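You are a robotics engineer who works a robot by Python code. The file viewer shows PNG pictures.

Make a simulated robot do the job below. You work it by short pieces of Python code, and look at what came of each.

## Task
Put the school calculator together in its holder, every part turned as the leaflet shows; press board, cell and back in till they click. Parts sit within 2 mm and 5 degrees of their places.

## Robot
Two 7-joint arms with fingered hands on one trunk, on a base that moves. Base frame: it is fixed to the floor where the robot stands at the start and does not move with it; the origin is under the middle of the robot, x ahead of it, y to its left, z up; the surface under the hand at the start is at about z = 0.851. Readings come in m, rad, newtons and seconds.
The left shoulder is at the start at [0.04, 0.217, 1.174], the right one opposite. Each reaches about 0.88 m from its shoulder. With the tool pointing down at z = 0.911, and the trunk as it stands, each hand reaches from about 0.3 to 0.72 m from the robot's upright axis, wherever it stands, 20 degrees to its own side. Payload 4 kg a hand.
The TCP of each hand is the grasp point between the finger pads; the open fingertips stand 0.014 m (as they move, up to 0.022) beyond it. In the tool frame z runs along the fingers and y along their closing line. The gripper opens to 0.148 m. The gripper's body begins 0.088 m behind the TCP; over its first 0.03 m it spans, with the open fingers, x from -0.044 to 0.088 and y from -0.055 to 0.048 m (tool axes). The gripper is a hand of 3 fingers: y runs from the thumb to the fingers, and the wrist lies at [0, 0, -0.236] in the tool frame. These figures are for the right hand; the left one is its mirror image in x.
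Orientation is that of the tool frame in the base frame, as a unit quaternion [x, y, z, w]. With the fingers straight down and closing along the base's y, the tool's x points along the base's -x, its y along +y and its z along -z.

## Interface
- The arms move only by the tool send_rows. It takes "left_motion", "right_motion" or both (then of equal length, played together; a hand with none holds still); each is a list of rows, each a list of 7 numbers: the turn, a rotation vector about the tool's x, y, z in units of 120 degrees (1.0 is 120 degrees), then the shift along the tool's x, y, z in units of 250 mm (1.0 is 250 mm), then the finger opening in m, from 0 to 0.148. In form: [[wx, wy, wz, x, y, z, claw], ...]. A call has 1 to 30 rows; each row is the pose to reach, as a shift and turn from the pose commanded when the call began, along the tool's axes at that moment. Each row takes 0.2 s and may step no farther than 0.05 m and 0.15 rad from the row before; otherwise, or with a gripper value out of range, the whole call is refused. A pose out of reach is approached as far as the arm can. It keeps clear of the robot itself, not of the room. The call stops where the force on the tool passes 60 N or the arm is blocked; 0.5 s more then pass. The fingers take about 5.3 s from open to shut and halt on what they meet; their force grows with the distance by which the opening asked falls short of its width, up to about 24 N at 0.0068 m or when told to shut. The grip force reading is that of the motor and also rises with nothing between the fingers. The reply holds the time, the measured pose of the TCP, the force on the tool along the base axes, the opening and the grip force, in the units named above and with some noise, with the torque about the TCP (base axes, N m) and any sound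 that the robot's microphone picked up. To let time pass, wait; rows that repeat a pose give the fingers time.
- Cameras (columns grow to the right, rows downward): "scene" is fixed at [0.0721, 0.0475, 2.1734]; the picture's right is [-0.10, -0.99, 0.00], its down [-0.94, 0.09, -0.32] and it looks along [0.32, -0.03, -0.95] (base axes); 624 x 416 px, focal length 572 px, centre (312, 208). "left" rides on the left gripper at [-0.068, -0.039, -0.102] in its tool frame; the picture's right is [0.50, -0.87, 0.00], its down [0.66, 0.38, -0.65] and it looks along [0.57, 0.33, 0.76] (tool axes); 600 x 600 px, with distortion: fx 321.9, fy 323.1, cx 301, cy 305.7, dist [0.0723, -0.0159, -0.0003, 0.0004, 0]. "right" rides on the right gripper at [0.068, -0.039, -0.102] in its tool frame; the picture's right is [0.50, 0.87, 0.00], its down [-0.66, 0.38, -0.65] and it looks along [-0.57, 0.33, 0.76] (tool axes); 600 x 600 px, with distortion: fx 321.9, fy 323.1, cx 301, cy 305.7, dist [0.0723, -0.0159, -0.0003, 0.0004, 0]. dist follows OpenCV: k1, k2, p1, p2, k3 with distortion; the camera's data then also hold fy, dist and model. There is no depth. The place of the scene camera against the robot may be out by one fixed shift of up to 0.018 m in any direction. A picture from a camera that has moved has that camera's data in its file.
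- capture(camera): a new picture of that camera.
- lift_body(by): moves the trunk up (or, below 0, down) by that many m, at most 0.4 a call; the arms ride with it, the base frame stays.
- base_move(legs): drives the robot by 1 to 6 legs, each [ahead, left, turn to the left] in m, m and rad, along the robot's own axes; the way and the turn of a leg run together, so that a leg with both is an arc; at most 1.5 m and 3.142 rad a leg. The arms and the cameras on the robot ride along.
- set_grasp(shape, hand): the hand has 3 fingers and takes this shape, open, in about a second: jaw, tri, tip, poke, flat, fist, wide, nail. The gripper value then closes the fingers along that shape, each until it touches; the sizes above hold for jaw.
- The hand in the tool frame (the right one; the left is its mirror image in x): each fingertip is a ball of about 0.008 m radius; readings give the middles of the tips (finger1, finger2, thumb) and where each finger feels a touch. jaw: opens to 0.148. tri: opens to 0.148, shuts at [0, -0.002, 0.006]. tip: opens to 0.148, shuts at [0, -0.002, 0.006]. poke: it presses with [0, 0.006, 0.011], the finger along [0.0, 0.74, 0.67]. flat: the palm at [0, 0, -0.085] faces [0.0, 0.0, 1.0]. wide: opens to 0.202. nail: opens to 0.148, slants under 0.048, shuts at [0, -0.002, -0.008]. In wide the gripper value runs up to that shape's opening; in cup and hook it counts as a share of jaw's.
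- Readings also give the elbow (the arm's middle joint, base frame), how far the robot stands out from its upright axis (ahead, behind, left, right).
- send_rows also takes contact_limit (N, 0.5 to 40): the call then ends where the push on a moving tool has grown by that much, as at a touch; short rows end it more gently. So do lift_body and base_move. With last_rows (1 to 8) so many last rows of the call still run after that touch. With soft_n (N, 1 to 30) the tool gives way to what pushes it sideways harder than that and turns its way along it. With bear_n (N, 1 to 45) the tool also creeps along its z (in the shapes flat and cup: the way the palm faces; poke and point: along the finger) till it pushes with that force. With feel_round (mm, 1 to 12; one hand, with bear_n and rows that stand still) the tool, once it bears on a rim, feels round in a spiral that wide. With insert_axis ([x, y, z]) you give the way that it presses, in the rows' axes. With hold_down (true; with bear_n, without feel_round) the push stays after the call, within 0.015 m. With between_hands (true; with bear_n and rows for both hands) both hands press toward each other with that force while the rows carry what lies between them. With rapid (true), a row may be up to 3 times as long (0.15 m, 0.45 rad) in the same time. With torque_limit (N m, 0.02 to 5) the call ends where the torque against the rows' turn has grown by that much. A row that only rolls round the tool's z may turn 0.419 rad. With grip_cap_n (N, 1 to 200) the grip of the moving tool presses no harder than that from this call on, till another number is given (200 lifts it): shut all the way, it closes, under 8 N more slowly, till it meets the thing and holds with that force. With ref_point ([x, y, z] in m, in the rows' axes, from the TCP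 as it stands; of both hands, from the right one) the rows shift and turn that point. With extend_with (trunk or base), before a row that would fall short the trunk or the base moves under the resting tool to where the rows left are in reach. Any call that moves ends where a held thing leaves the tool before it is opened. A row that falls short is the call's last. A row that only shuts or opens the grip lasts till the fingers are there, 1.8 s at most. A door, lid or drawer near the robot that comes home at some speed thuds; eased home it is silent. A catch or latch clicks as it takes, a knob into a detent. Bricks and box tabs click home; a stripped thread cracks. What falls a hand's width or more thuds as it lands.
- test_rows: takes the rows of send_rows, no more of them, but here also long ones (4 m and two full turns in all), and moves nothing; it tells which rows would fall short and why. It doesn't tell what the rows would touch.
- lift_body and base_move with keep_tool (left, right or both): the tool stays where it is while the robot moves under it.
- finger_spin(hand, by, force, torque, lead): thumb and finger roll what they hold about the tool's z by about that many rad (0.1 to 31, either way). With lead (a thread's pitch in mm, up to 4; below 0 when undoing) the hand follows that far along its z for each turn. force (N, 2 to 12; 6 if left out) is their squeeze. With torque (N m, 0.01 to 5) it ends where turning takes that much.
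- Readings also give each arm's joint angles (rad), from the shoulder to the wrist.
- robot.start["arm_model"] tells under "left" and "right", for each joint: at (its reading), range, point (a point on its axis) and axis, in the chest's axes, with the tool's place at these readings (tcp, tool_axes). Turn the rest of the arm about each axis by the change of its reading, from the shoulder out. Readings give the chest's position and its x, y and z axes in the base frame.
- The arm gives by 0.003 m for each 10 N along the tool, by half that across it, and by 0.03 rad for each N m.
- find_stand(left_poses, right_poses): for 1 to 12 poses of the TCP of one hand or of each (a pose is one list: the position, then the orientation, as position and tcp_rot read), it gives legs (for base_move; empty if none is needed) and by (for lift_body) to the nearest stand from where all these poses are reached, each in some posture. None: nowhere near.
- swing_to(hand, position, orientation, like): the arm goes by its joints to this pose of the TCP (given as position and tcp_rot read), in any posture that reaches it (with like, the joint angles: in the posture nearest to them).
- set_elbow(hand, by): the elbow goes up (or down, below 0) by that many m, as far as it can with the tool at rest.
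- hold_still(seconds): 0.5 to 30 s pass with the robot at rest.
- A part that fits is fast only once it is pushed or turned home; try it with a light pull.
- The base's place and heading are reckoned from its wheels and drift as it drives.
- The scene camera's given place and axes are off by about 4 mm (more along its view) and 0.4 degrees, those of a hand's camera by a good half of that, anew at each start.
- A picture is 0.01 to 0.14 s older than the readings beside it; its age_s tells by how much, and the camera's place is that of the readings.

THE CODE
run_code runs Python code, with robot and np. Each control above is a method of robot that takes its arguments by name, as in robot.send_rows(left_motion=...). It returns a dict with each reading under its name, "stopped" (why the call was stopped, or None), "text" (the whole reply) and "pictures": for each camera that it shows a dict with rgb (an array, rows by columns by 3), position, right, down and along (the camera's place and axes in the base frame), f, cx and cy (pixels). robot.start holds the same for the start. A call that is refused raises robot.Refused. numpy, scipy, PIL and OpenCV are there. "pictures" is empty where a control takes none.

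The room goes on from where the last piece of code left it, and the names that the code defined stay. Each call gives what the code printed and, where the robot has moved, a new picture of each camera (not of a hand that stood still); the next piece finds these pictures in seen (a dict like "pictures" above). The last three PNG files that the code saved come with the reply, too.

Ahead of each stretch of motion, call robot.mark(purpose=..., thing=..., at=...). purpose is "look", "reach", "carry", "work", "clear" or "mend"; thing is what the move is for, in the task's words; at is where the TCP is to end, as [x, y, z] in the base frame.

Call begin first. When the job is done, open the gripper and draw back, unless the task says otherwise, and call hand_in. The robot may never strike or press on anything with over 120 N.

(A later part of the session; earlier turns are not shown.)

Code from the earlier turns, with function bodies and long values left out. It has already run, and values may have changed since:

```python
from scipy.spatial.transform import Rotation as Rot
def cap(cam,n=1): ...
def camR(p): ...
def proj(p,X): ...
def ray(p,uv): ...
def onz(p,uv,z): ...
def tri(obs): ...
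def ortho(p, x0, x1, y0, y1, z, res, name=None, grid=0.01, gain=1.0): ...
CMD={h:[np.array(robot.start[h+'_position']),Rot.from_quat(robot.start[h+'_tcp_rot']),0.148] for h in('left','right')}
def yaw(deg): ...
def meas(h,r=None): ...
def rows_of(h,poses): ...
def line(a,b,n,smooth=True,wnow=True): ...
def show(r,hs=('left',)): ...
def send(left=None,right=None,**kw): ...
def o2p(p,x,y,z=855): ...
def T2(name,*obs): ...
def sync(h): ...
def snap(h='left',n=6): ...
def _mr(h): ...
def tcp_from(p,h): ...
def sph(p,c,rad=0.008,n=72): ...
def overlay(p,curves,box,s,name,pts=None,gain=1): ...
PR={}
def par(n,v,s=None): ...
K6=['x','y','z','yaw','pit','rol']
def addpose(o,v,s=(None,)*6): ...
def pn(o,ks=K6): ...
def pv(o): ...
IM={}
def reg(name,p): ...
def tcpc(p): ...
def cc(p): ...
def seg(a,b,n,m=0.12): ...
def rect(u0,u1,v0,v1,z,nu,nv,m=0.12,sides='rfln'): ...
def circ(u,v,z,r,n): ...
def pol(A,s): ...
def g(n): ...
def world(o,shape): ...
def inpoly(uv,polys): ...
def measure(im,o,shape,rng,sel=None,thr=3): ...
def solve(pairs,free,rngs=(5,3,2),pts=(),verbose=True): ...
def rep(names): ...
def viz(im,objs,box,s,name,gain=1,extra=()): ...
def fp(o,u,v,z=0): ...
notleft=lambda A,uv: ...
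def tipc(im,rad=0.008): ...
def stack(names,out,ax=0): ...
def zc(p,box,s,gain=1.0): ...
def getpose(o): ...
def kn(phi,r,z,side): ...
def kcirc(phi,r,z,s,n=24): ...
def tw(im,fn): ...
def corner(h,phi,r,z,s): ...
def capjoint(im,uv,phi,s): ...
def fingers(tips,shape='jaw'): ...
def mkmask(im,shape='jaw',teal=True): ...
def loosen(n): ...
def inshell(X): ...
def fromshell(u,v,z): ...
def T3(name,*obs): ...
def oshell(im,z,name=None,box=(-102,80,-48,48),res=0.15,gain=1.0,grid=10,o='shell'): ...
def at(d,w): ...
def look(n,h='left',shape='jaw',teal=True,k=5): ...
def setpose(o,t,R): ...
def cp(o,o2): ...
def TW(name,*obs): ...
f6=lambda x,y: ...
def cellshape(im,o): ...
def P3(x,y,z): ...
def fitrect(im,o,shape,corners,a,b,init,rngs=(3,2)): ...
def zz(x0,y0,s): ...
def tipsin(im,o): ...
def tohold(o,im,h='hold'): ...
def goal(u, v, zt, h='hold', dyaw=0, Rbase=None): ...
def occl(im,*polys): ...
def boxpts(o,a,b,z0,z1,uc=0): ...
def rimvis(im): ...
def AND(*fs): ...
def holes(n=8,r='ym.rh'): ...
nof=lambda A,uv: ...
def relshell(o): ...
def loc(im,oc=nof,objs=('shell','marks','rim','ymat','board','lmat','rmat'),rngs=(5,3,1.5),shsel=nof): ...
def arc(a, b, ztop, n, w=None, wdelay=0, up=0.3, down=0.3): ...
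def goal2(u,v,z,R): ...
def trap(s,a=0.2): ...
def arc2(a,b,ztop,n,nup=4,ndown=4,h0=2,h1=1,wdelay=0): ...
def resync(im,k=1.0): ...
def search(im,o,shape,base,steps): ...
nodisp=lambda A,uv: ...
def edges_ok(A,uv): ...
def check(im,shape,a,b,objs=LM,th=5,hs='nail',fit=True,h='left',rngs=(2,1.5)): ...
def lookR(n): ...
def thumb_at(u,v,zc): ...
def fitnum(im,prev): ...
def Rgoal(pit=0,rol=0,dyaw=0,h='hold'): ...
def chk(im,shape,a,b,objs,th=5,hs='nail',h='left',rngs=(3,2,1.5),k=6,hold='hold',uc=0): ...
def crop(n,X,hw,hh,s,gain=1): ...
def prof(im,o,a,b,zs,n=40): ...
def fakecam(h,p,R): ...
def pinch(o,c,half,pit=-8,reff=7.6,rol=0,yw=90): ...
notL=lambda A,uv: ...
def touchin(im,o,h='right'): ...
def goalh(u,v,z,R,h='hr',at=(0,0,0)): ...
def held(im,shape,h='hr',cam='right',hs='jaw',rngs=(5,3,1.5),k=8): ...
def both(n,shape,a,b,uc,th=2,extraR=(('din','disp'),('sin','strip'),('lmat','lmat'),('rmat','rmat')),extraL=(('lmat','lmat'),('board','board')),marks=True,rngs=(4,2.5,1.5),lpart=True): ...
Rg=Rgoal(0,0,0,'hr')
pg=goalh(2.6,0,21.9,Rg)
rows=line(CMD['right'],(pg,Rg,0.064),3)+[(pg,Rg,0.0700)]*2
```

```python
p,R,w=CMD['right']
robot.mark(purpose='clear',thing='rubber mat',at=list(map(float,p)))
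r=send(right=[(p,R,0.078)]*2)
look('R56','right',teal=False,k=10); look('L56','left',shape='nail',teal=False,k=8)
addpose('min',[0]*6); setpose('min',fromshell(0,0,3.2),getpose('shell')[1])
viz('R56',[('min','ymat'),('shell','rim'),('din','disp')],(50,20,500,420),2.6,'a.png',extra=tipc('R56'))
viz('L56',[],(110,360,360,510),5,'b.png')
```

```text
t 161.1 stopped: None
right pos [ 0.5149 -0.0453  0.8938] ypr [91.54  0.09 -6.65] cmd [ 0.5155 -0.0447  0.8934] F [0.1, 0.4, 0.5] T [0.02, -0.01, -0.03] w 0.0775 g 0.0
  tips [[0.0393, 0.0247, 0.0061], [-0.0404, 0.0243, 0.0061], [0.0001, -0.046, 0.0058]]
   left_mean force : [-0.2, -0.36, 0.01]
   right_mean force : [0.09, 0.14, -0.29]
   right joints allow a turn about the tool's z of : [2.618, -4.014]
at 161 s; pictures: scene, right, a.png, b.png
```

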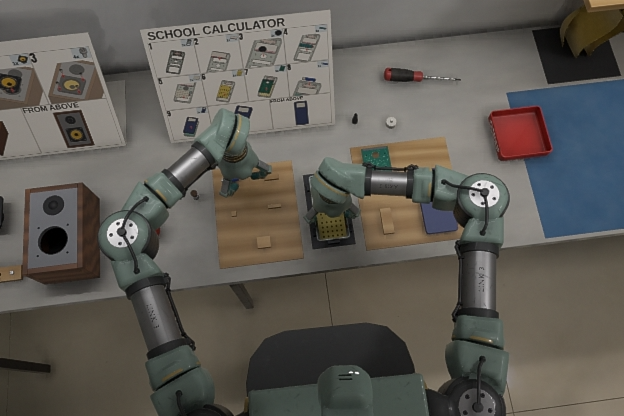

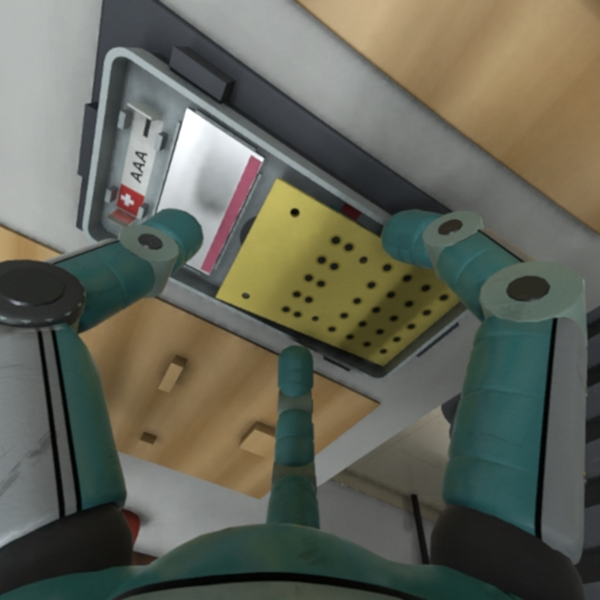

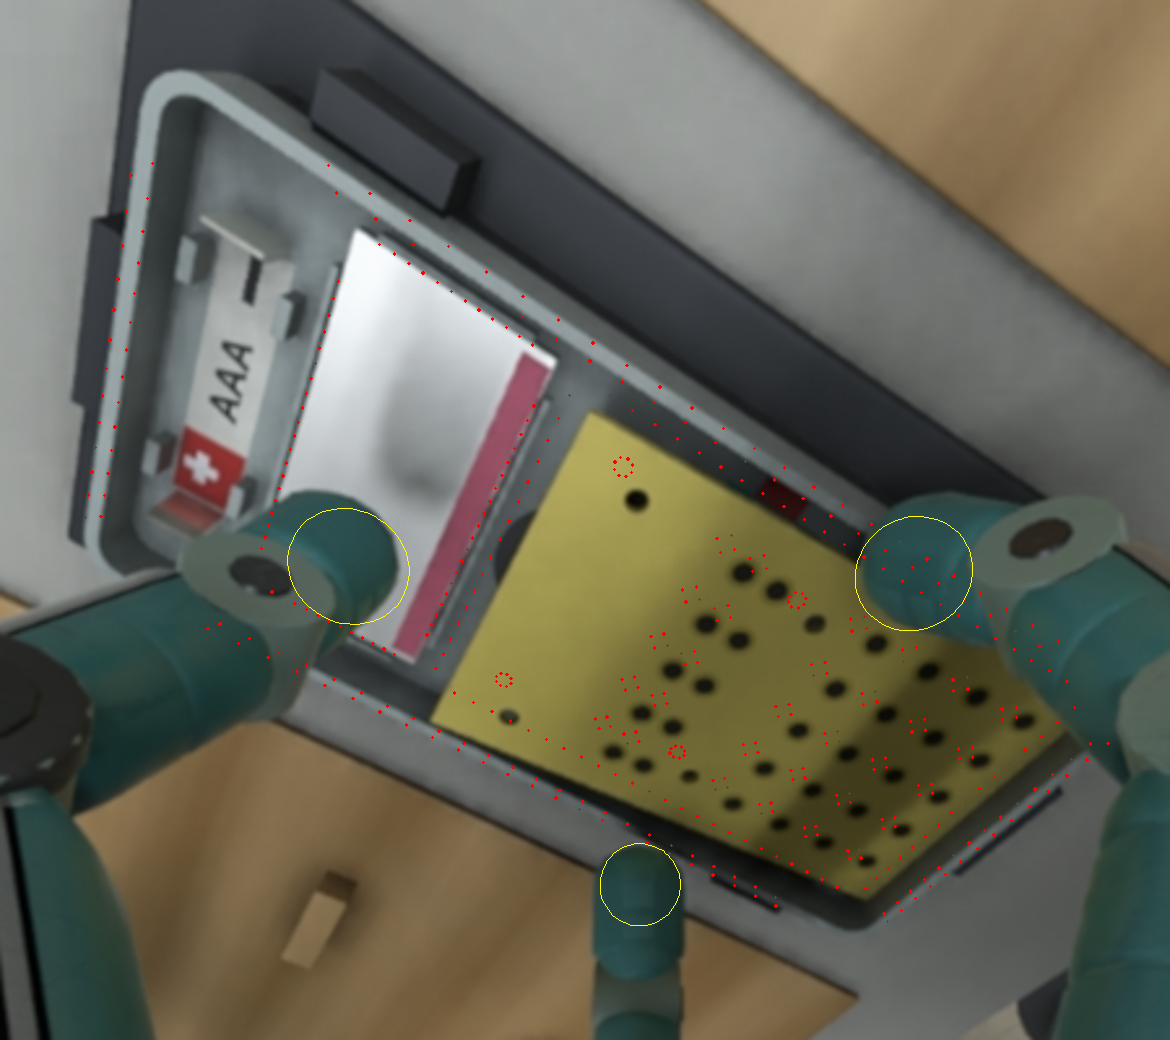

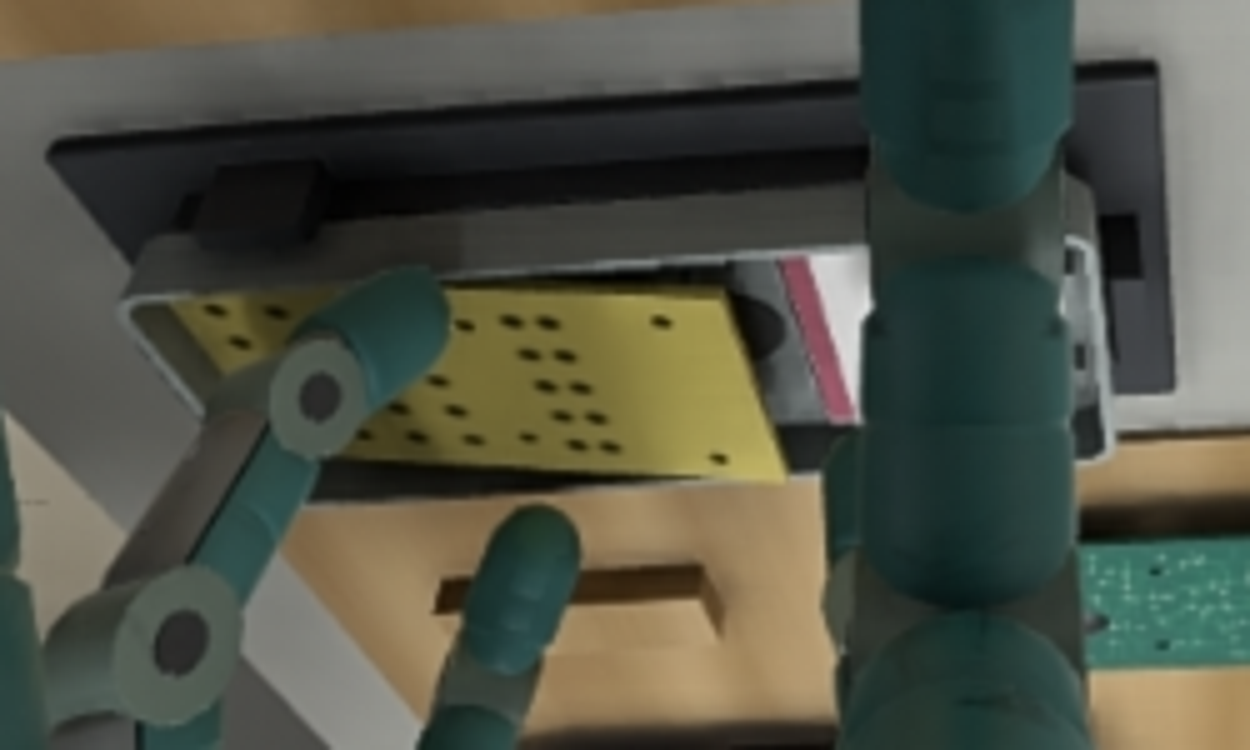

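```python
Z=zz(50,20,2.6)
for k in K6: PR['R56.'+k]=0
bx=lambda o:boxpts(o,51.2,32.3,-2,0,-39.1)
setpose('min',fromshell(-1,0,13),getpose('shell')[1]*Rot.from_euler('y',-6,degrees=True))
pts=[('R56',fp('min',0,-24),Z(637,500),1),('R56',fp('min',0,24),Z(509,717),1),('R56',fp('min',-36.6,-20),Z(815,624),1),('R56',fp('min',-36.6,20),Z(689,776),1),('R56',fp('min',-82.05,22.04),Z(867,860),1),('R56',fp('min',-82.05,-22.04),Z(1024,720),1)]
solve([],pn('min'),rngs=(5,),pts=pts,verbose=False); tohold('min','R56','hr')
solve([('R56','hr@R56','ymat')],pn('hr'),rngs=(3,1.5))
both(56,'ymat',51.2,32.3,-39.1,extraR=(('din','disp'),))
cp('hr@R56','min')
t,R=getpose('min')
for q in((0,24),(0,-24),(-36.63,20),(-36.63,-20),(-90.3,32.2),(-90.3,-32.2)): print(q,np.round(inshell(t+R.apply([q[0]/1000,q[1]/1000,-0.002])),2))
viz('R56',[('min','ymat'),('shell','rim'),('din','disp')],(50,20,500,420),2.6,'a.png',extra=tipc('R56'))
stack([crop('L50',fromshell(-18,22,4),45,45,12,1.3),crop('L23',fromshell(-18,22,4),45,45,12,1.3)],'b.png',1)
```

```text
R56/ymat n=203 med=0.14
R56/rim n=106 med=0.13; R56/marks n=11 med=0.29; R56/disp n=50 med=0.27
right only [-3.11  0.11 12.76 -0.07 -6.35  0.02]
L56/rim n=34 med=0.24; L56/lmat n=56 med=0.11; L56/board n=96 med=0.15
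R56/rim n=106 med=0.15; R56/marks n=11 med=0.26; R56/disp n=50 med=0.27; L56/rim n=34 med=0.26; L56/lmat n=57 med=0.10; L56/board n=96 med=0.15; R56/ymat n=203 med=0.13; L56/ymat n=164 med=0.17
both [-3.14  0.15 12.68 -0.1  -6.41  0.05]
R56.x=0.41(0.06), R56.y=0.48(0.05), R56.z=-0.32(0.06), R56.yaw=-0.01(0.05), R56.pit=0.13(0.06), R56.rol=-0.06(0.07)
[[-41.9, -38.5, 19.9], [-41.5, 41.2, 19.9], [28.3, 0.7, 28.1]]
(0, 24) [-2.87 24.15 10.72]
(0, -24) [ -2.96 -23.85  10.67]
(-36.63, 20) [-39.28  20.22   6.62]
(-36.63, -20) [-39.35 -19.78   6.59]
(-90.3, 32.2) [-92.59  32.51   0.64]
(-90.3, -32.2) [-92.7  -31.89   0.58]
L50 (338, 285, 428, 375)
L23 (231, 162, 321, 252)
at 161 s; pictures: a.png
```

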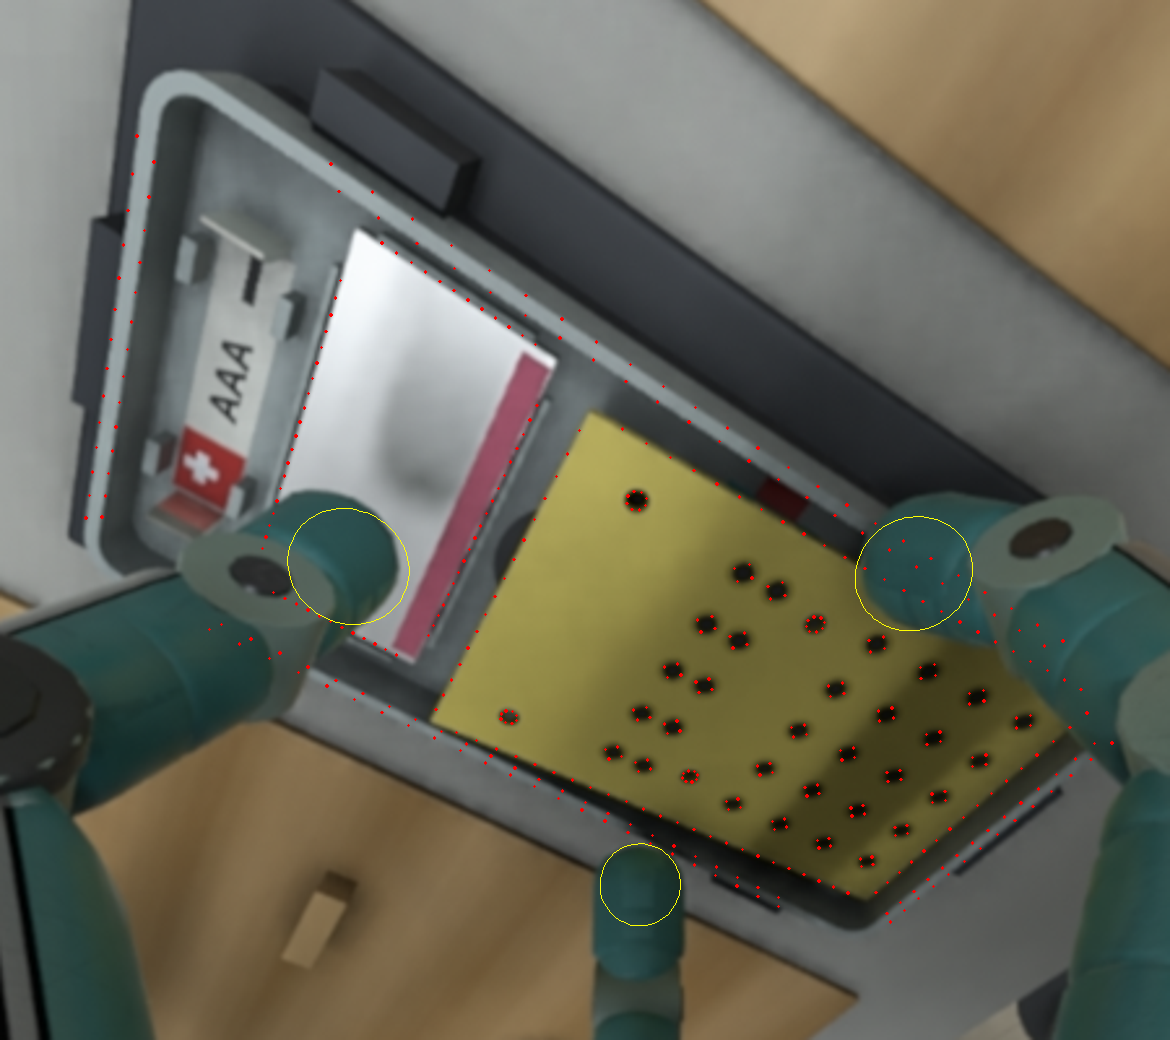

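```python
resync('R56',0.8)
p,R,w=CMD['right']; th=np.array([-0.0004,-0.0825,0.0062])
pg=fromshell(-21,0.6,20.3)-R.apply(th); print(pg)
robot.mark(purpose='mend',thing='rubber mat',at=list(map(float,pg)))
rows=arc2(CMD['right'],(pg,R,0.148),p[2]+0.004,15,nup=2,ndown=6,h0=1,h1=1,wdelay=1)
r=send(right=rows)
look('R57','right',teal=False,k=8); look('L57','left',shape='nail',teal=False,k=8)
loc('R57',edges_ok,objs=('rim',('min','ymat'),('din','disp'))); print(tipsin('R57','shell'))
viz('R57',[('min','ymat'),('shell','rim')],(0,0,450,400),2.2,'a.png',extra=tipc('R57'))
viz('L57',[],(110,360,360,510),5,'b.png')
```

```text
[ 0.4294 -0.0477  0.8819]
t 164.4 stopped: None
right pos [ 0.4285 -0.0487  0.8817] ypr [92.02  0.12 -6.65] cmd [ 0.4294 -0.0477  0.8819] F [-0.1, 0.1, -0.4] T [-0.03, 0.02, 0.02] w 0.1471 g 0.2
  tips [[0.0708, 0.0411, 0.0055], [-0.0708, 0.0413, 0.0055], [-0.0002, -0.0822, 0.0058]]
   right joints allow a turn about the tool's z of : [2.269, -4.363]
R57/rim n=45 med=0.25; R57/ymat n=170 med=0.21; R57/disp n=0 med=-1.00
R57.x=-0.55(0.04), R57.y=-0.22(0.08), R57.z=0.77(0.14), R57.yaw=-0.06(0.06), R57.pit=0.02(0.10), R57.rol=-0.11(0.08)
[[-144.9  -72.2    7.5]
 [-146.1   69.4    7.1]
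 [ -22.9   -0.3   21.3]]
at 164 s; pictures: scene, right, a.png, b.png
```

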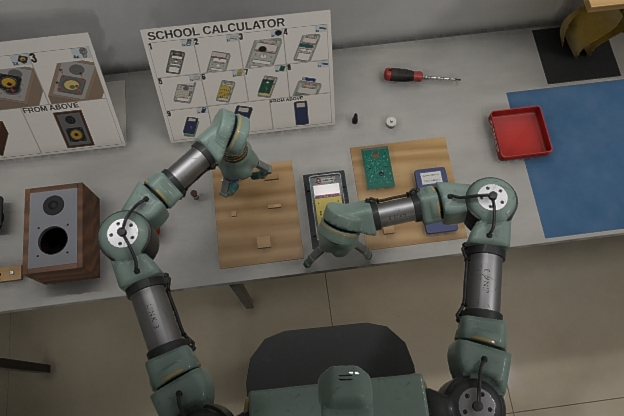

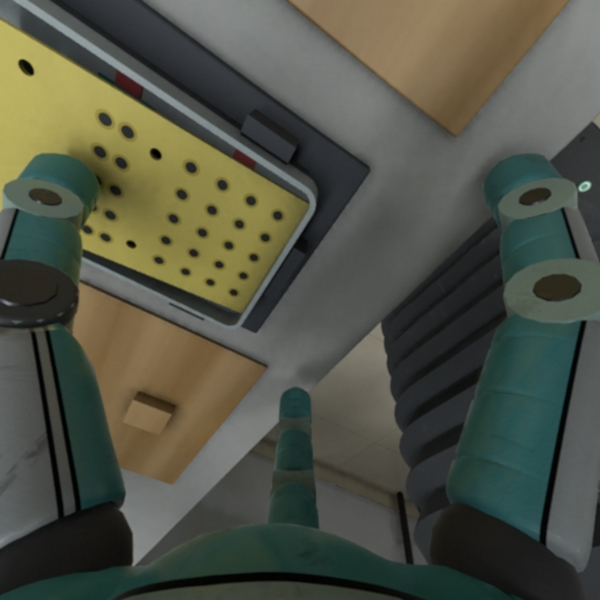

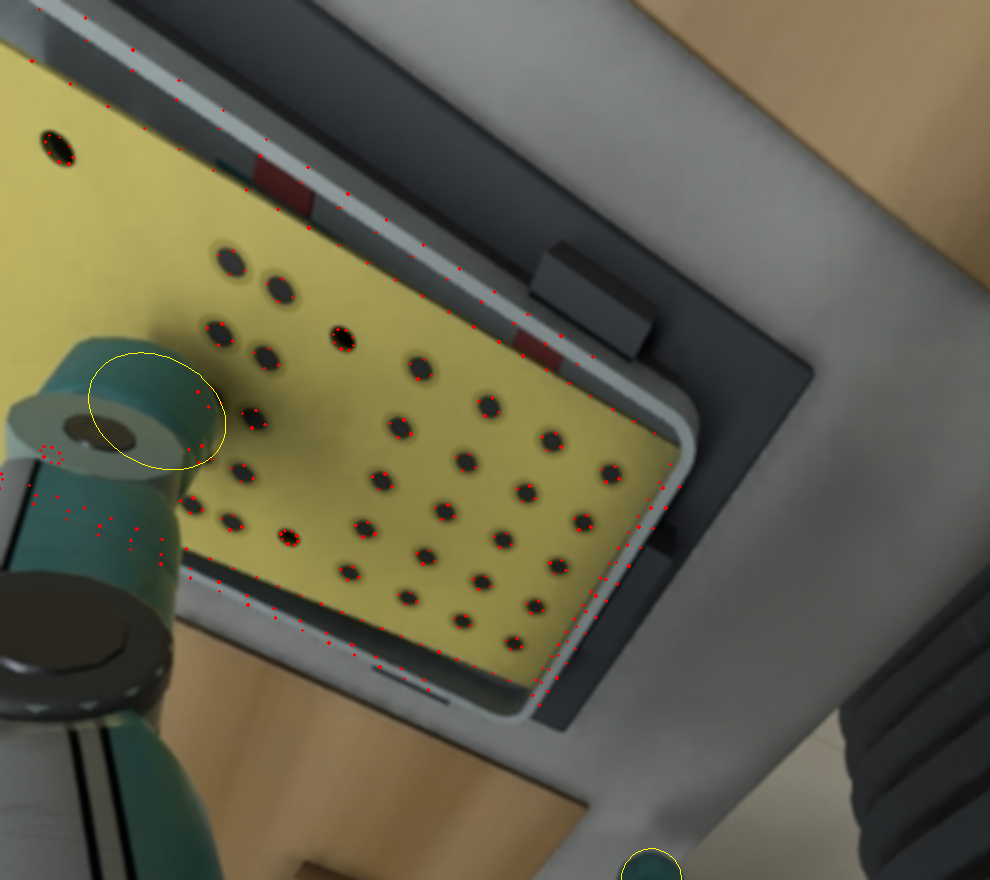

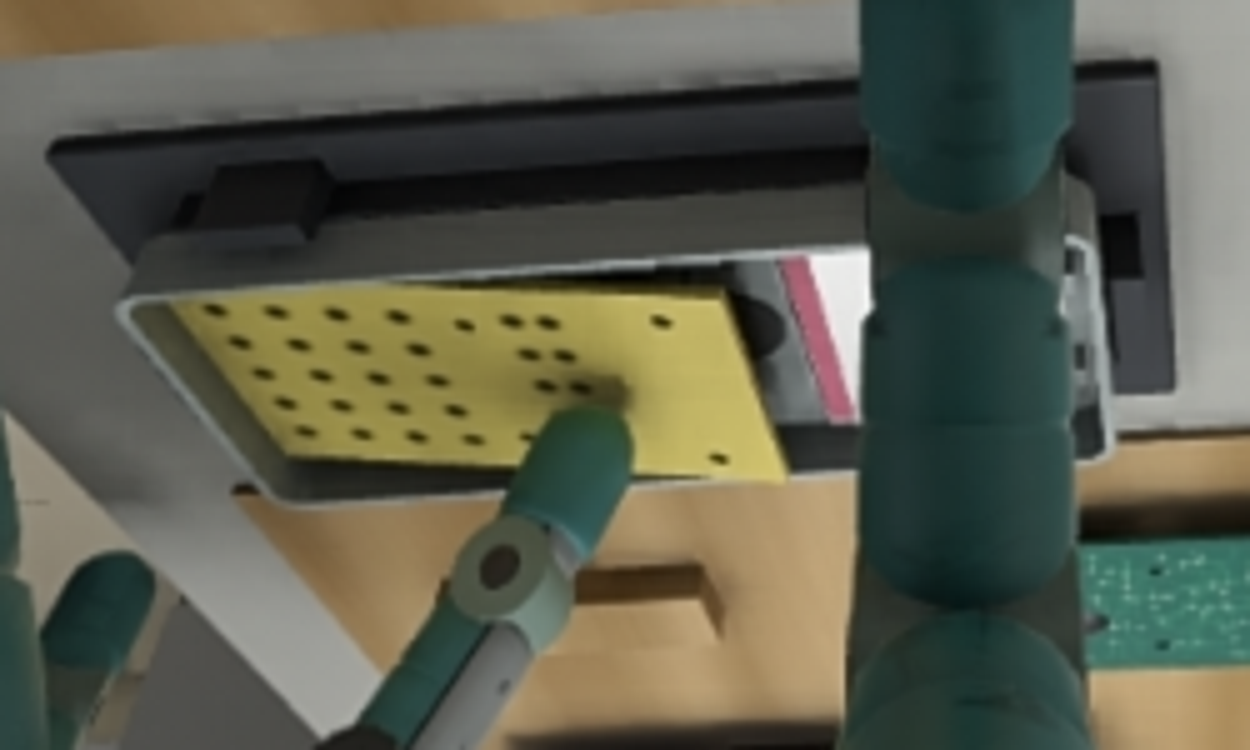

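```python
resync('R57',0.8)
p,R,w=CMD['right']; Rs=getpose('shell')[1]; D=lambda u,v,z: Rs.apply(P3(u,v,z))
r=send(right=line(CMD['right'],(p+D(1,0.5,-4.8),R,w),4),contact_limit=2)
p,R,w=CMD['right']
r=send(right=line(CMD['right'],(p+D(4,0,0),R,w),6,smooth=False),bear_n=2)
look('R58','right',teal=False,k=8); look('L58','left',shape='nail',teal=False,k=8)
print(tipsin('R58','shell'),touchin('R58','shell'))
viz('R58',[('shell','rim')],(0,0,450,400),2.2,'a.png',extra=tipc('R58'))
viz('L58',[],(110,360,360,510),5,'b.png')
```

```text
t 165.8 stopped: None
right pos [ 0.429  -0.0487  0.8761] ypr [91.95  0.03 -6.57] cmd [ 0.4291 -0.0483  0.8774] F [0.9, -1.2, -0.4] T [-0.01, -0.03, 0.03] w 0.1471 g 0.1
  tips [[0.0708, 0.0411, 0.0055], [-0.0708, 0.0413, 0.0055], [-0.0002, -0.0822, 0.0058]]
   right joints allow a turn about the tool's z of : [2.269, -4.363]
t 167.4 stopped: None
right pos [ 0.4331 -0.0491  0.8757] ypr [92.03  0.04 -6.89] cmd [ 0.4331 -0.0491  0.8757] F [-0.9, -0.6, 2.8] T [0.02, -0.19, 0.01] w 0.1466 g 0.0
  tips [[0.0708, 0.0411, 0.0055], [-0.0708, 0.0413, 0.0055], [-0.0002, -0.0822, 0.0058]]
   right_touch : [None, None, [-0.0002, -0.0809, 0.0124]]
   right joints allow a turn about the tool's z of : [2.269, -4.363]
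[[-139.2  -71.6    0.4]
 [-140.6   70.     0.3]
 [ -17.4    0.4   14.8]] [None, None, [-17.9, 0.4, 8.1]]
at 167 s; pictures: scene, right, a.png, b.png
```

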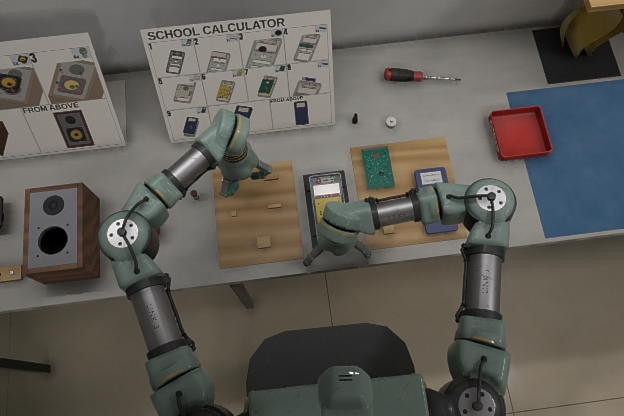

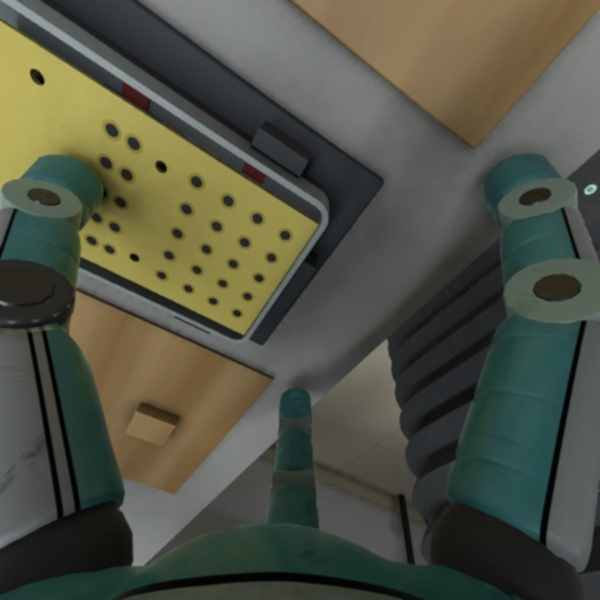

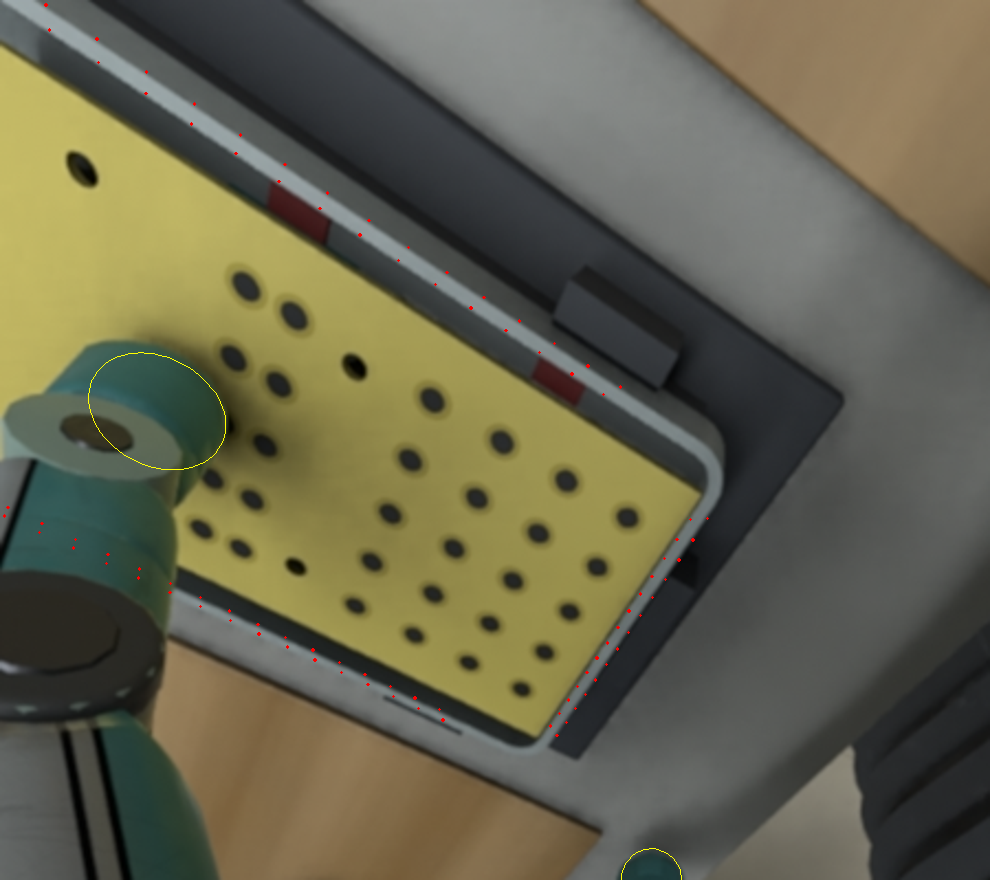

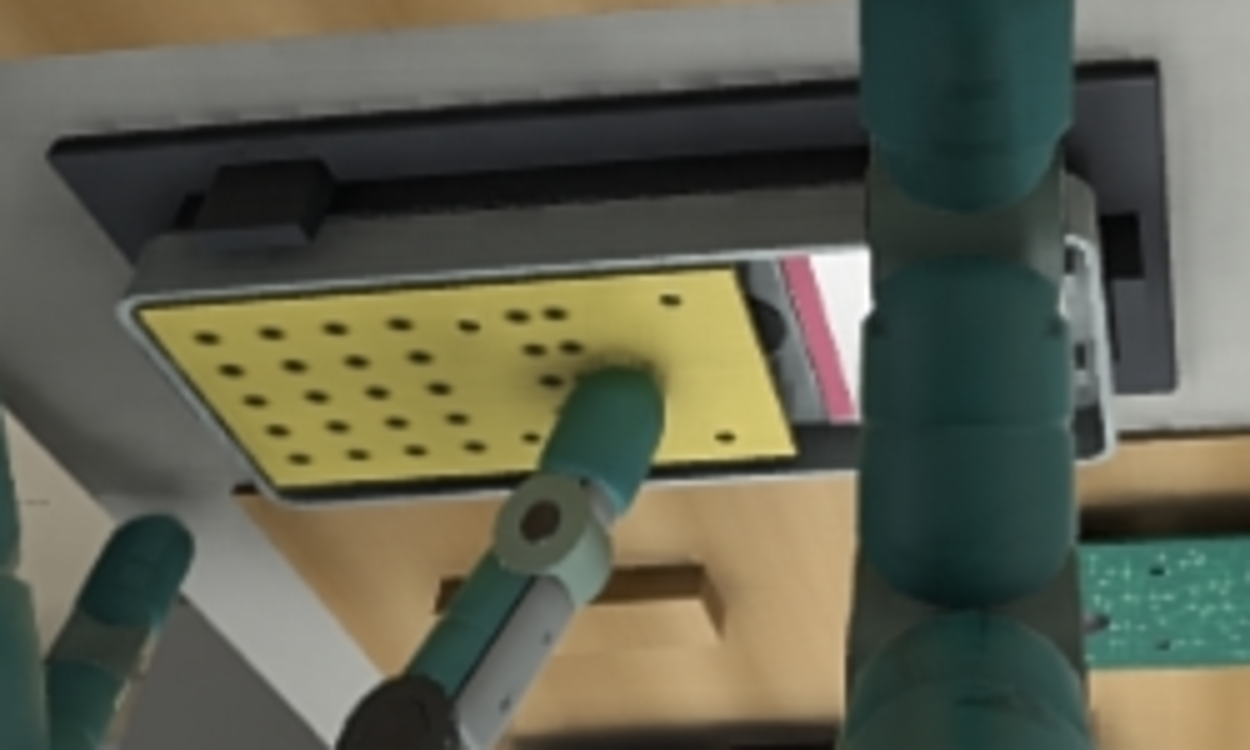

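```python
def fitin(n,o,shape,init,a,b,uc,extraR=(('lmat','lmat'),),steps=None,**kw):
    setpose(o,fromshell(*init[:3]),getpose('shell')[1]*Rot.from_euler('ZYX',init[3:] if len(init)>3 else [0,0,0],degrees=True))
    if steps: search('R%s'%n,o,shape,o,steps)
    tohold(o,'R%s'%n,'hr'); solve([('R%s'%n,'hr@R%s'%n,shape)],pn('hr'),rngs=(5,3,1.5))
    both(n,shape,a,b,uc,extraR=extraR,**kw); cp('hr@R%s'%n,o)
fitin(58,'min','ymat',(-1.3,0,8.6),51.2,32.3,-39.1,marks=False)
viz('R58',[('min','ymat'),('shell','rim')],(0,0,350,350),3,'a.png')
```

```text
R58/ymat n=189 med=0.21
R58/rim n=60 med=0.13; R58/lmat n=36 med=0.16
right only [-2.56  0.5   8.41 -0.04 -0.03  0.22]
L58/rim n=30 med=0.12; L58/lmat n=56 med=0.16; L58/board n=96 med=0.15
R58/rim n=60 med=0.13; R58/lmat n=36 med=0.20; L58/rim n=30 med=0.14; L58/lmat n=57 med=0.16; L58/board n=96 med=0.14; R58/ymat n=189 med=0.21; L58/ymat n=169 med=0.13
both [-2.47  0.2   8.96 -0.08 -0.1  -0.02]
R58.x=-0.28(0.05), R58.y=-0.53(0.07), R58.z=0.11(0.13), R58.yaw=0.20(0.04), R58.pit=0.14(0.08), R58.rol=-0.22(0.07)
[[-139.3, -72.3, 0.8], [-141.2, 69.3, 0.3], [-17.6, 0.2, 14.7]]
at 167 s; pictures: a.png
```

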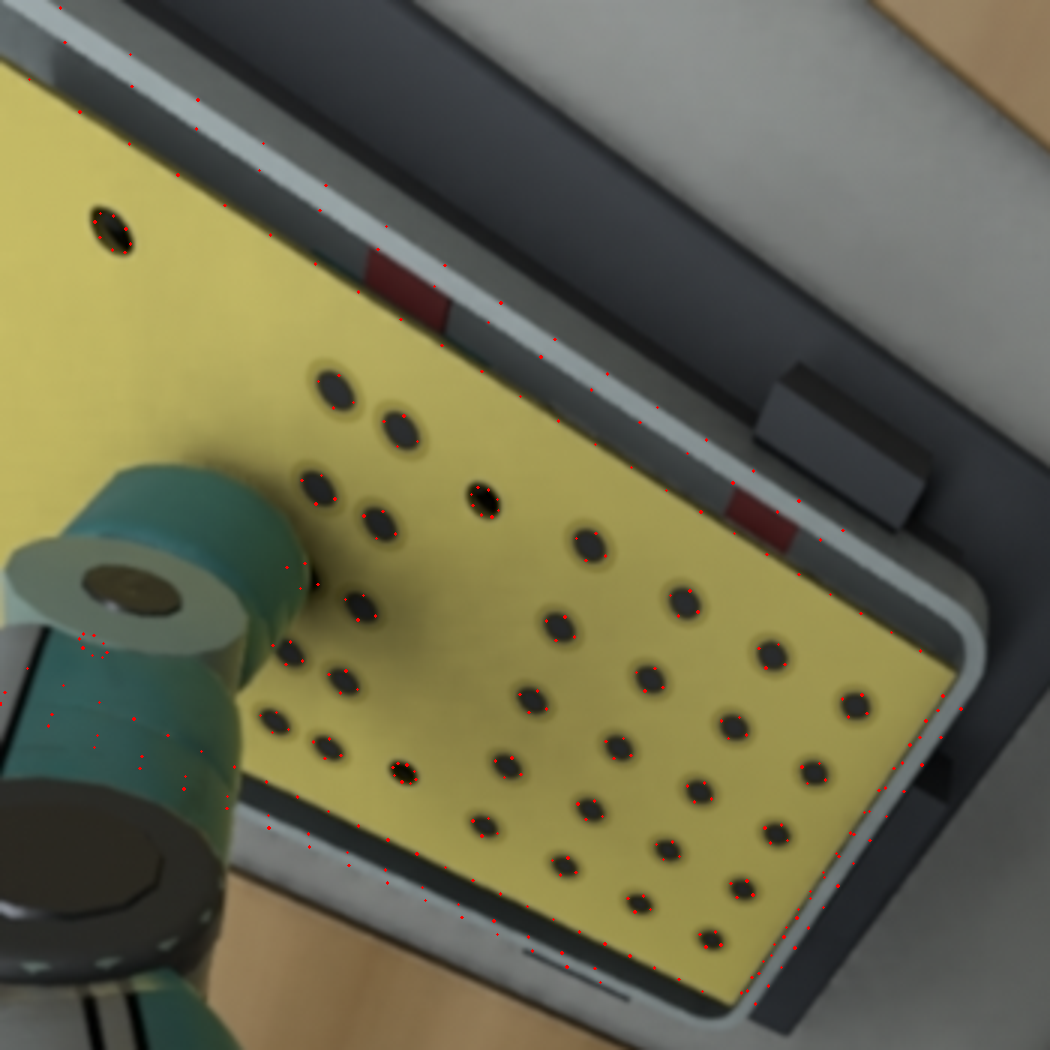

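```python
p,R,w=CMD['right']
r=send(right=line(CMD['right'],(p+D(4.5,-0.2,0),R,w),6,smooth=False)+[(p+D(4.5,-0.2,0),R,w)]*2,bear_n=2)
look('R59','right',teal=False,k=8); look('L59','left',shape='nail',teal=False,k=8)
print(tipsin('R59','shell'),touchin('R59','shell'))
stack([zc(cc(n),(0,110,170,290),3) for n in('R57','R58','R59')],'a.png',1)
viz('L59',[],(110,360,360,510),5,'b.png')
```

```text
t 169.1 stopped: None
right pos [ 0.4388 -0.0474  0.8703] ypr [91.94  0.11 -6.65] cmd [ 0.4388 -0.0474  0.8703] F [0.3, -0.1, -0.1] T [-0.03, 0.02, -0.01] w 0.1472 g 0.1
  tips [[0.0708, 0.0411, 0.0055], [-0.0708, 0.0413, 0.0055], [-0.0005, -0.0836, 0.0059]]
   left_mean force : [-0.03, 0.01, -0.06]
   right_mean force : [0.2, -0.03, -0.08]
   right joints allow a turn about the tool's z of : [2.269, -4.363]
[[-133.9  -71.3   -4.1]
 [-135.2   70.3   -4.3]
 [ -10.5    1.     9.8]] []
at 172 s; pictures: scene, right, a.png, b.png
```

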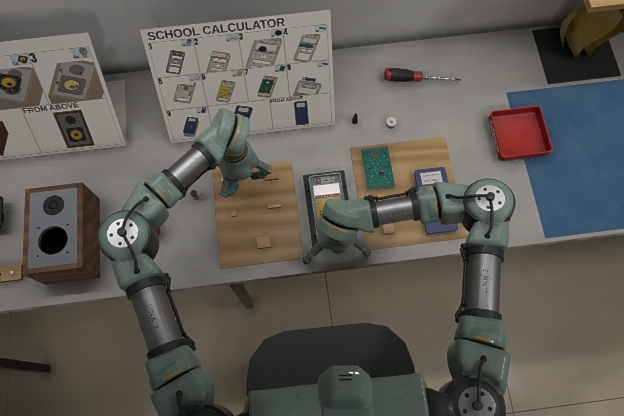

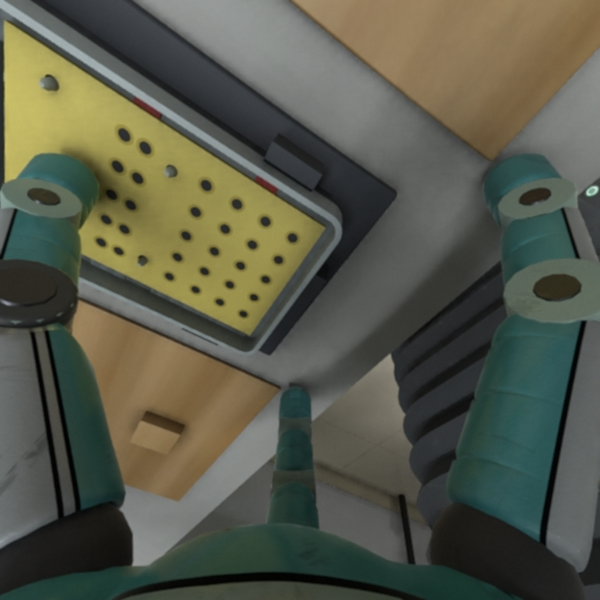

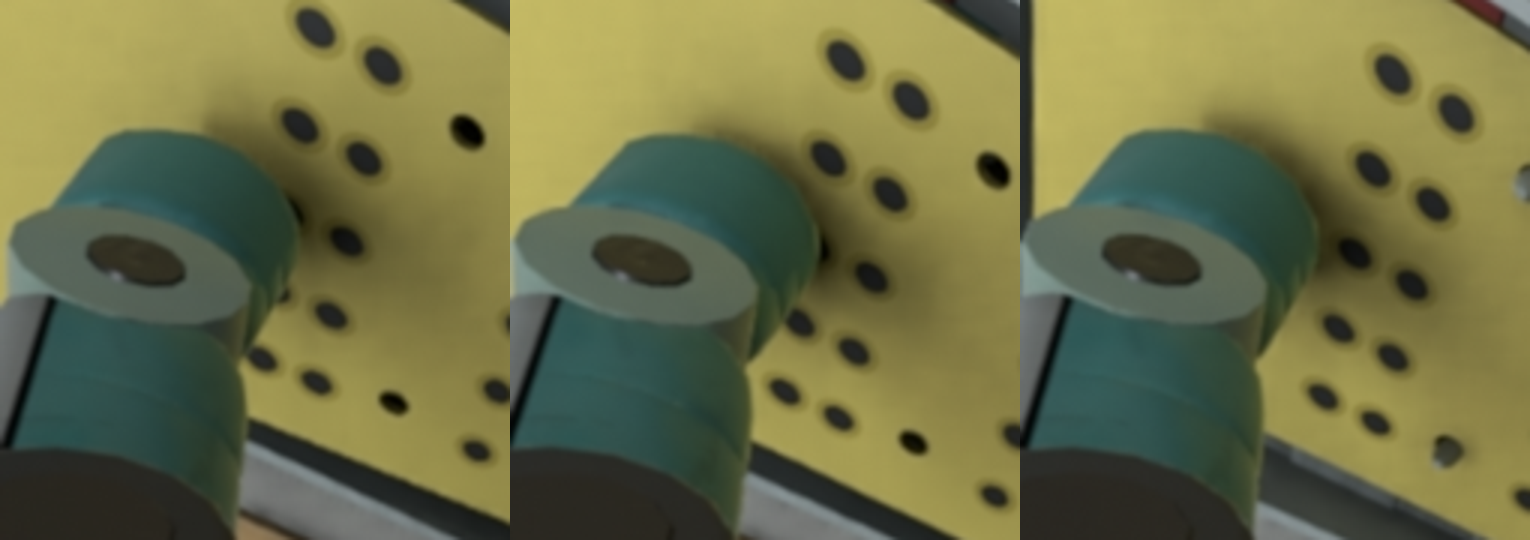

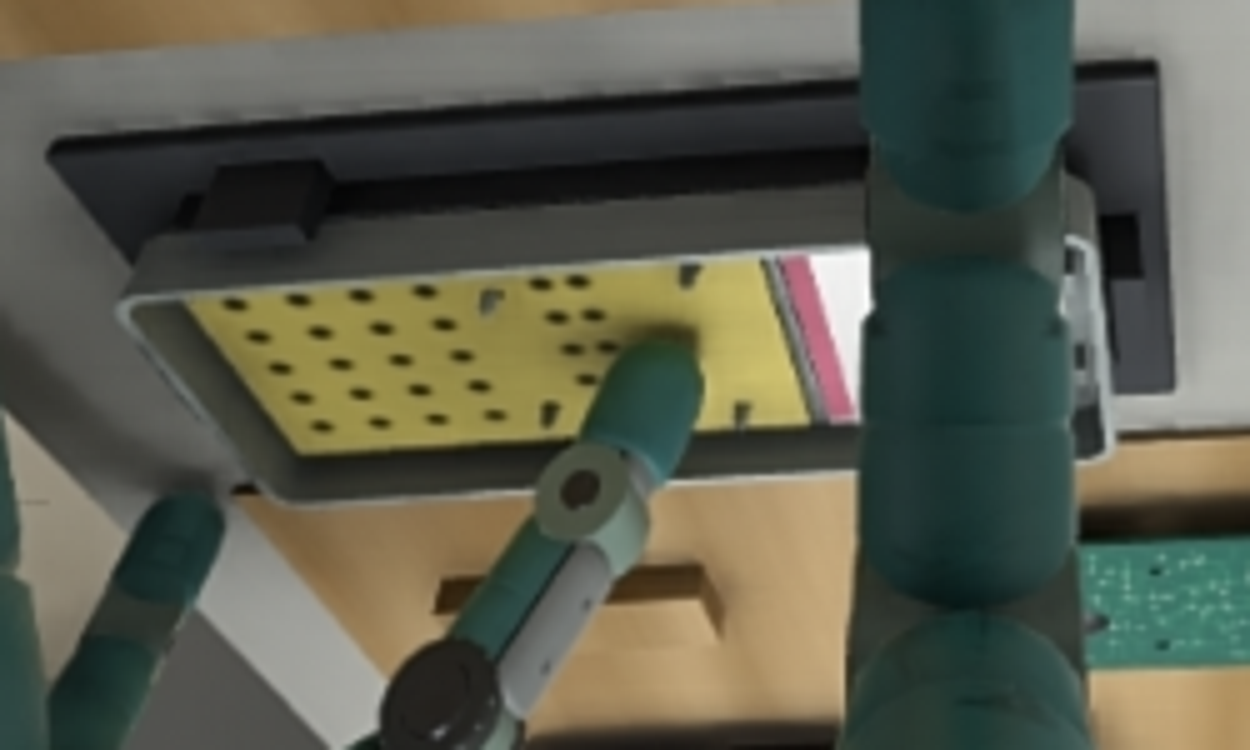

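```python
fitin(59,'min','ymat',(0,0,3),51.2,32.3,-39.1,marks=False)
zs=np.arange(1,-3.6,-0.25)
B=prof('L48','board',(-80,33.96),(-10,33.96),zs); C=prof('L50','board',(-80,33.96),(-10,33.96),zs); E=prof('R51','board',(-90.3,-30),(-90.3,-12),zs)
for z,a,b,e in zip(zs,B,C,E): print(z,np.round(a),np.round(b),np.round(e))
t,R=getpose('board'); cb=t+R.apply([-0.035,0,0])
for n in IM:
    p=cc(n); uv=proj(p,cb); d=p['position']-cb
    if 0<uv[0]<600 and 0<uv[1]<600: print(n,np.round(uv),'elev %.0f'%np.degrees(np.arctan2(d[2],np.hypot(*d[:2]))),end='; ')
stack([crop('L50',cb,80,55,8,1.5),crop('L59',cb,50,22,12,1.5)],'a.png')
stack([oshell('L48',0,None,(-96,25,-40,40),0.12,1.5,10,'board'),oshell('R50',0,None,(-96,25,-40,40),0.12,1.5,10,'board')],'b.png',1)
```

```text
R59/ymat n=207 med=0.16
R59/rim n=77 med=0.12; R59/lmat n=36 med=0.20
right only [ 0.23 -0.09  2.64 -0.51 -0.14 -0.05]
L59/rim n=23 med=0.10; L59/lmat n=57 med=0.12; L59/board n=96 med=0.16
R59/rim n=77 med=0.10; R59/lmat n=36 med=0.19; L59/rim n=23 med=0.09; L59/lmat n=57 med=0.11; L59/board n=96 med=0.16; R59/ymat n=201 med=0.17; L59/ymat n=165 med=0.13
both [ 0.29 -0.24  2.89 -0.51 -0.13 -0.12]
R59.x=-0.07(0.05), R59.y=-0.76(0.07), R59.z=0.30(0.12), R59.yaw=0.24(0.03), R59.pit=0.14(0.07), R59.rol=-0.10(0.06)
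[[-133.7, -72.3, -3.6], [-135.6, 69.3, -4.1], [-10.6, 0.6, 9.9]]
1.0 [50. 89. 78.] [49. 87. 76.] [46. 77. 68.]
0.75 [51. 88. 77.] [50. 86. 74.] [46. 73. 64.]
0.5 [50. 84. 73.] [50. 83. 71.] [45. 69. 59.]
0.25 [47. 79. 68.] [47. 77. 66.] [45. 65. 54.]
0.0 [43. 71. 60.] [44. 70. 59.] [43. 60. 48.]
-0.25 [39. 63. 53.] [40. 63. 52.] [42. 55. 43.]
-0.5 [36. 56. 45.] [37. 56. 45.] [41. 50. 38.]
-0.75 [33. 50. 39.] [35. 51. 40.] [40. 46. 33.]
-1.0 [31. 45. 34.] [33. 46. 35.] [39. 43. 29.]
-1.25 [29. 40. 30.] [31. 41. 31.] [39. 40. 26.]
-1.5 [27. 35. 26.] [29. 37. 27.] [39. 38. 24.]
-1.75 [26. 31. 22.] [28. 33. 23.] [40. 37. 22.]
-2.0 [25. 28. 20.] [27. 31. 22.] [40. 36. 21.]
-2.25 [25. 27. 19.] [28. 31. 21.] [41. 35. 20.]
-2.5 [26. 27. 19.] [29. 31. 21.] [42. 35. 20.]
-2.75 [27. 27. 19.] [30. 31. 22.] [43. 35. 20.]
-3.0 [28. 28. 19.] [31. 32. 23.] [44. 36. 20.]
-3.25 [29. 28. 20.] [32. 33. 23.] [45. 36. 20.]
-3.5 [29. 29. 21.] [33. 33. 24.] [45. 36. 21.]
L1 [505. 387.] elev 30; L2 [586. 563.] elev 24; R0 [132. 264.] elev 48; S0 [377. 167.] elev 66; L6 [599. 554.] elev 22; R6 [132. 265.] elev 48; L7 [591. 518.] elev 14; R7 [132. 265.] elev 48; L8 [588. 540.] elev 12; L9 [586. 548.] elev 12; L10 [586. 549.] elev 12; L11 [556. 495.] elev 17; L12 [492. 381.] elev 31; R12 [167. 277.] elev 49; S1 [377. 167.] elev 66; L13 [504. 402.] elev 28; L14 [508. 408.] elev 27; L15 [508. 408.] elev 27; R21 [167. 275.] elev 49; L23 [295. 446.] elev 24; R23 [167. 277.] elev 49; L29 [ 18. 538.] elev 12; L30 [ 11. 556.] elev 11; L31 [ 12. 553.] elev 11; L32 [ 22. 534.] elev 13; L35 [  0. 541.] elev 12; R37 [167. 277.] elev 49; L40 [525. 451.] elev 22; L41 [544. 451.] elev 22; R41 [167. 277.] elev 49; L42 [123. 479.] elev 15; L43 [114. 499.] elev 13; L44 [114. 499.] elev 13; L45 [113. 500.] elev 13;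 L46 [ 73. 596.] elev 16; L47 [ 73. 593.] elev 16; L48 [238. 503.] elev 26; R48 [167. 277.] elev 49; L49 [235. 536.] elev 25; R49 [167. 277.] elev 49; L50 [235. 524.] elev 27; R50 [167. 276.] elev 49; R51 [  1. 146.] elev 43; L51 [343. 481.] elev 21; R52 [  0. 149.] elev 43; R53 [ 18. 146.] elev 45; L54 [343. 481.] elev 21; L55 [343. 481.] elev 21; L56 [343. 481.] elev 21; L57 [345. 481.] elev 21; L58 [343. 481.] elev 21; L59 [343. 481.] elev 21; L50 (154, 468, 314, 578)
L59 (292, 459, 392, 503)
at 172 s; pictures: a.png, b.png
```

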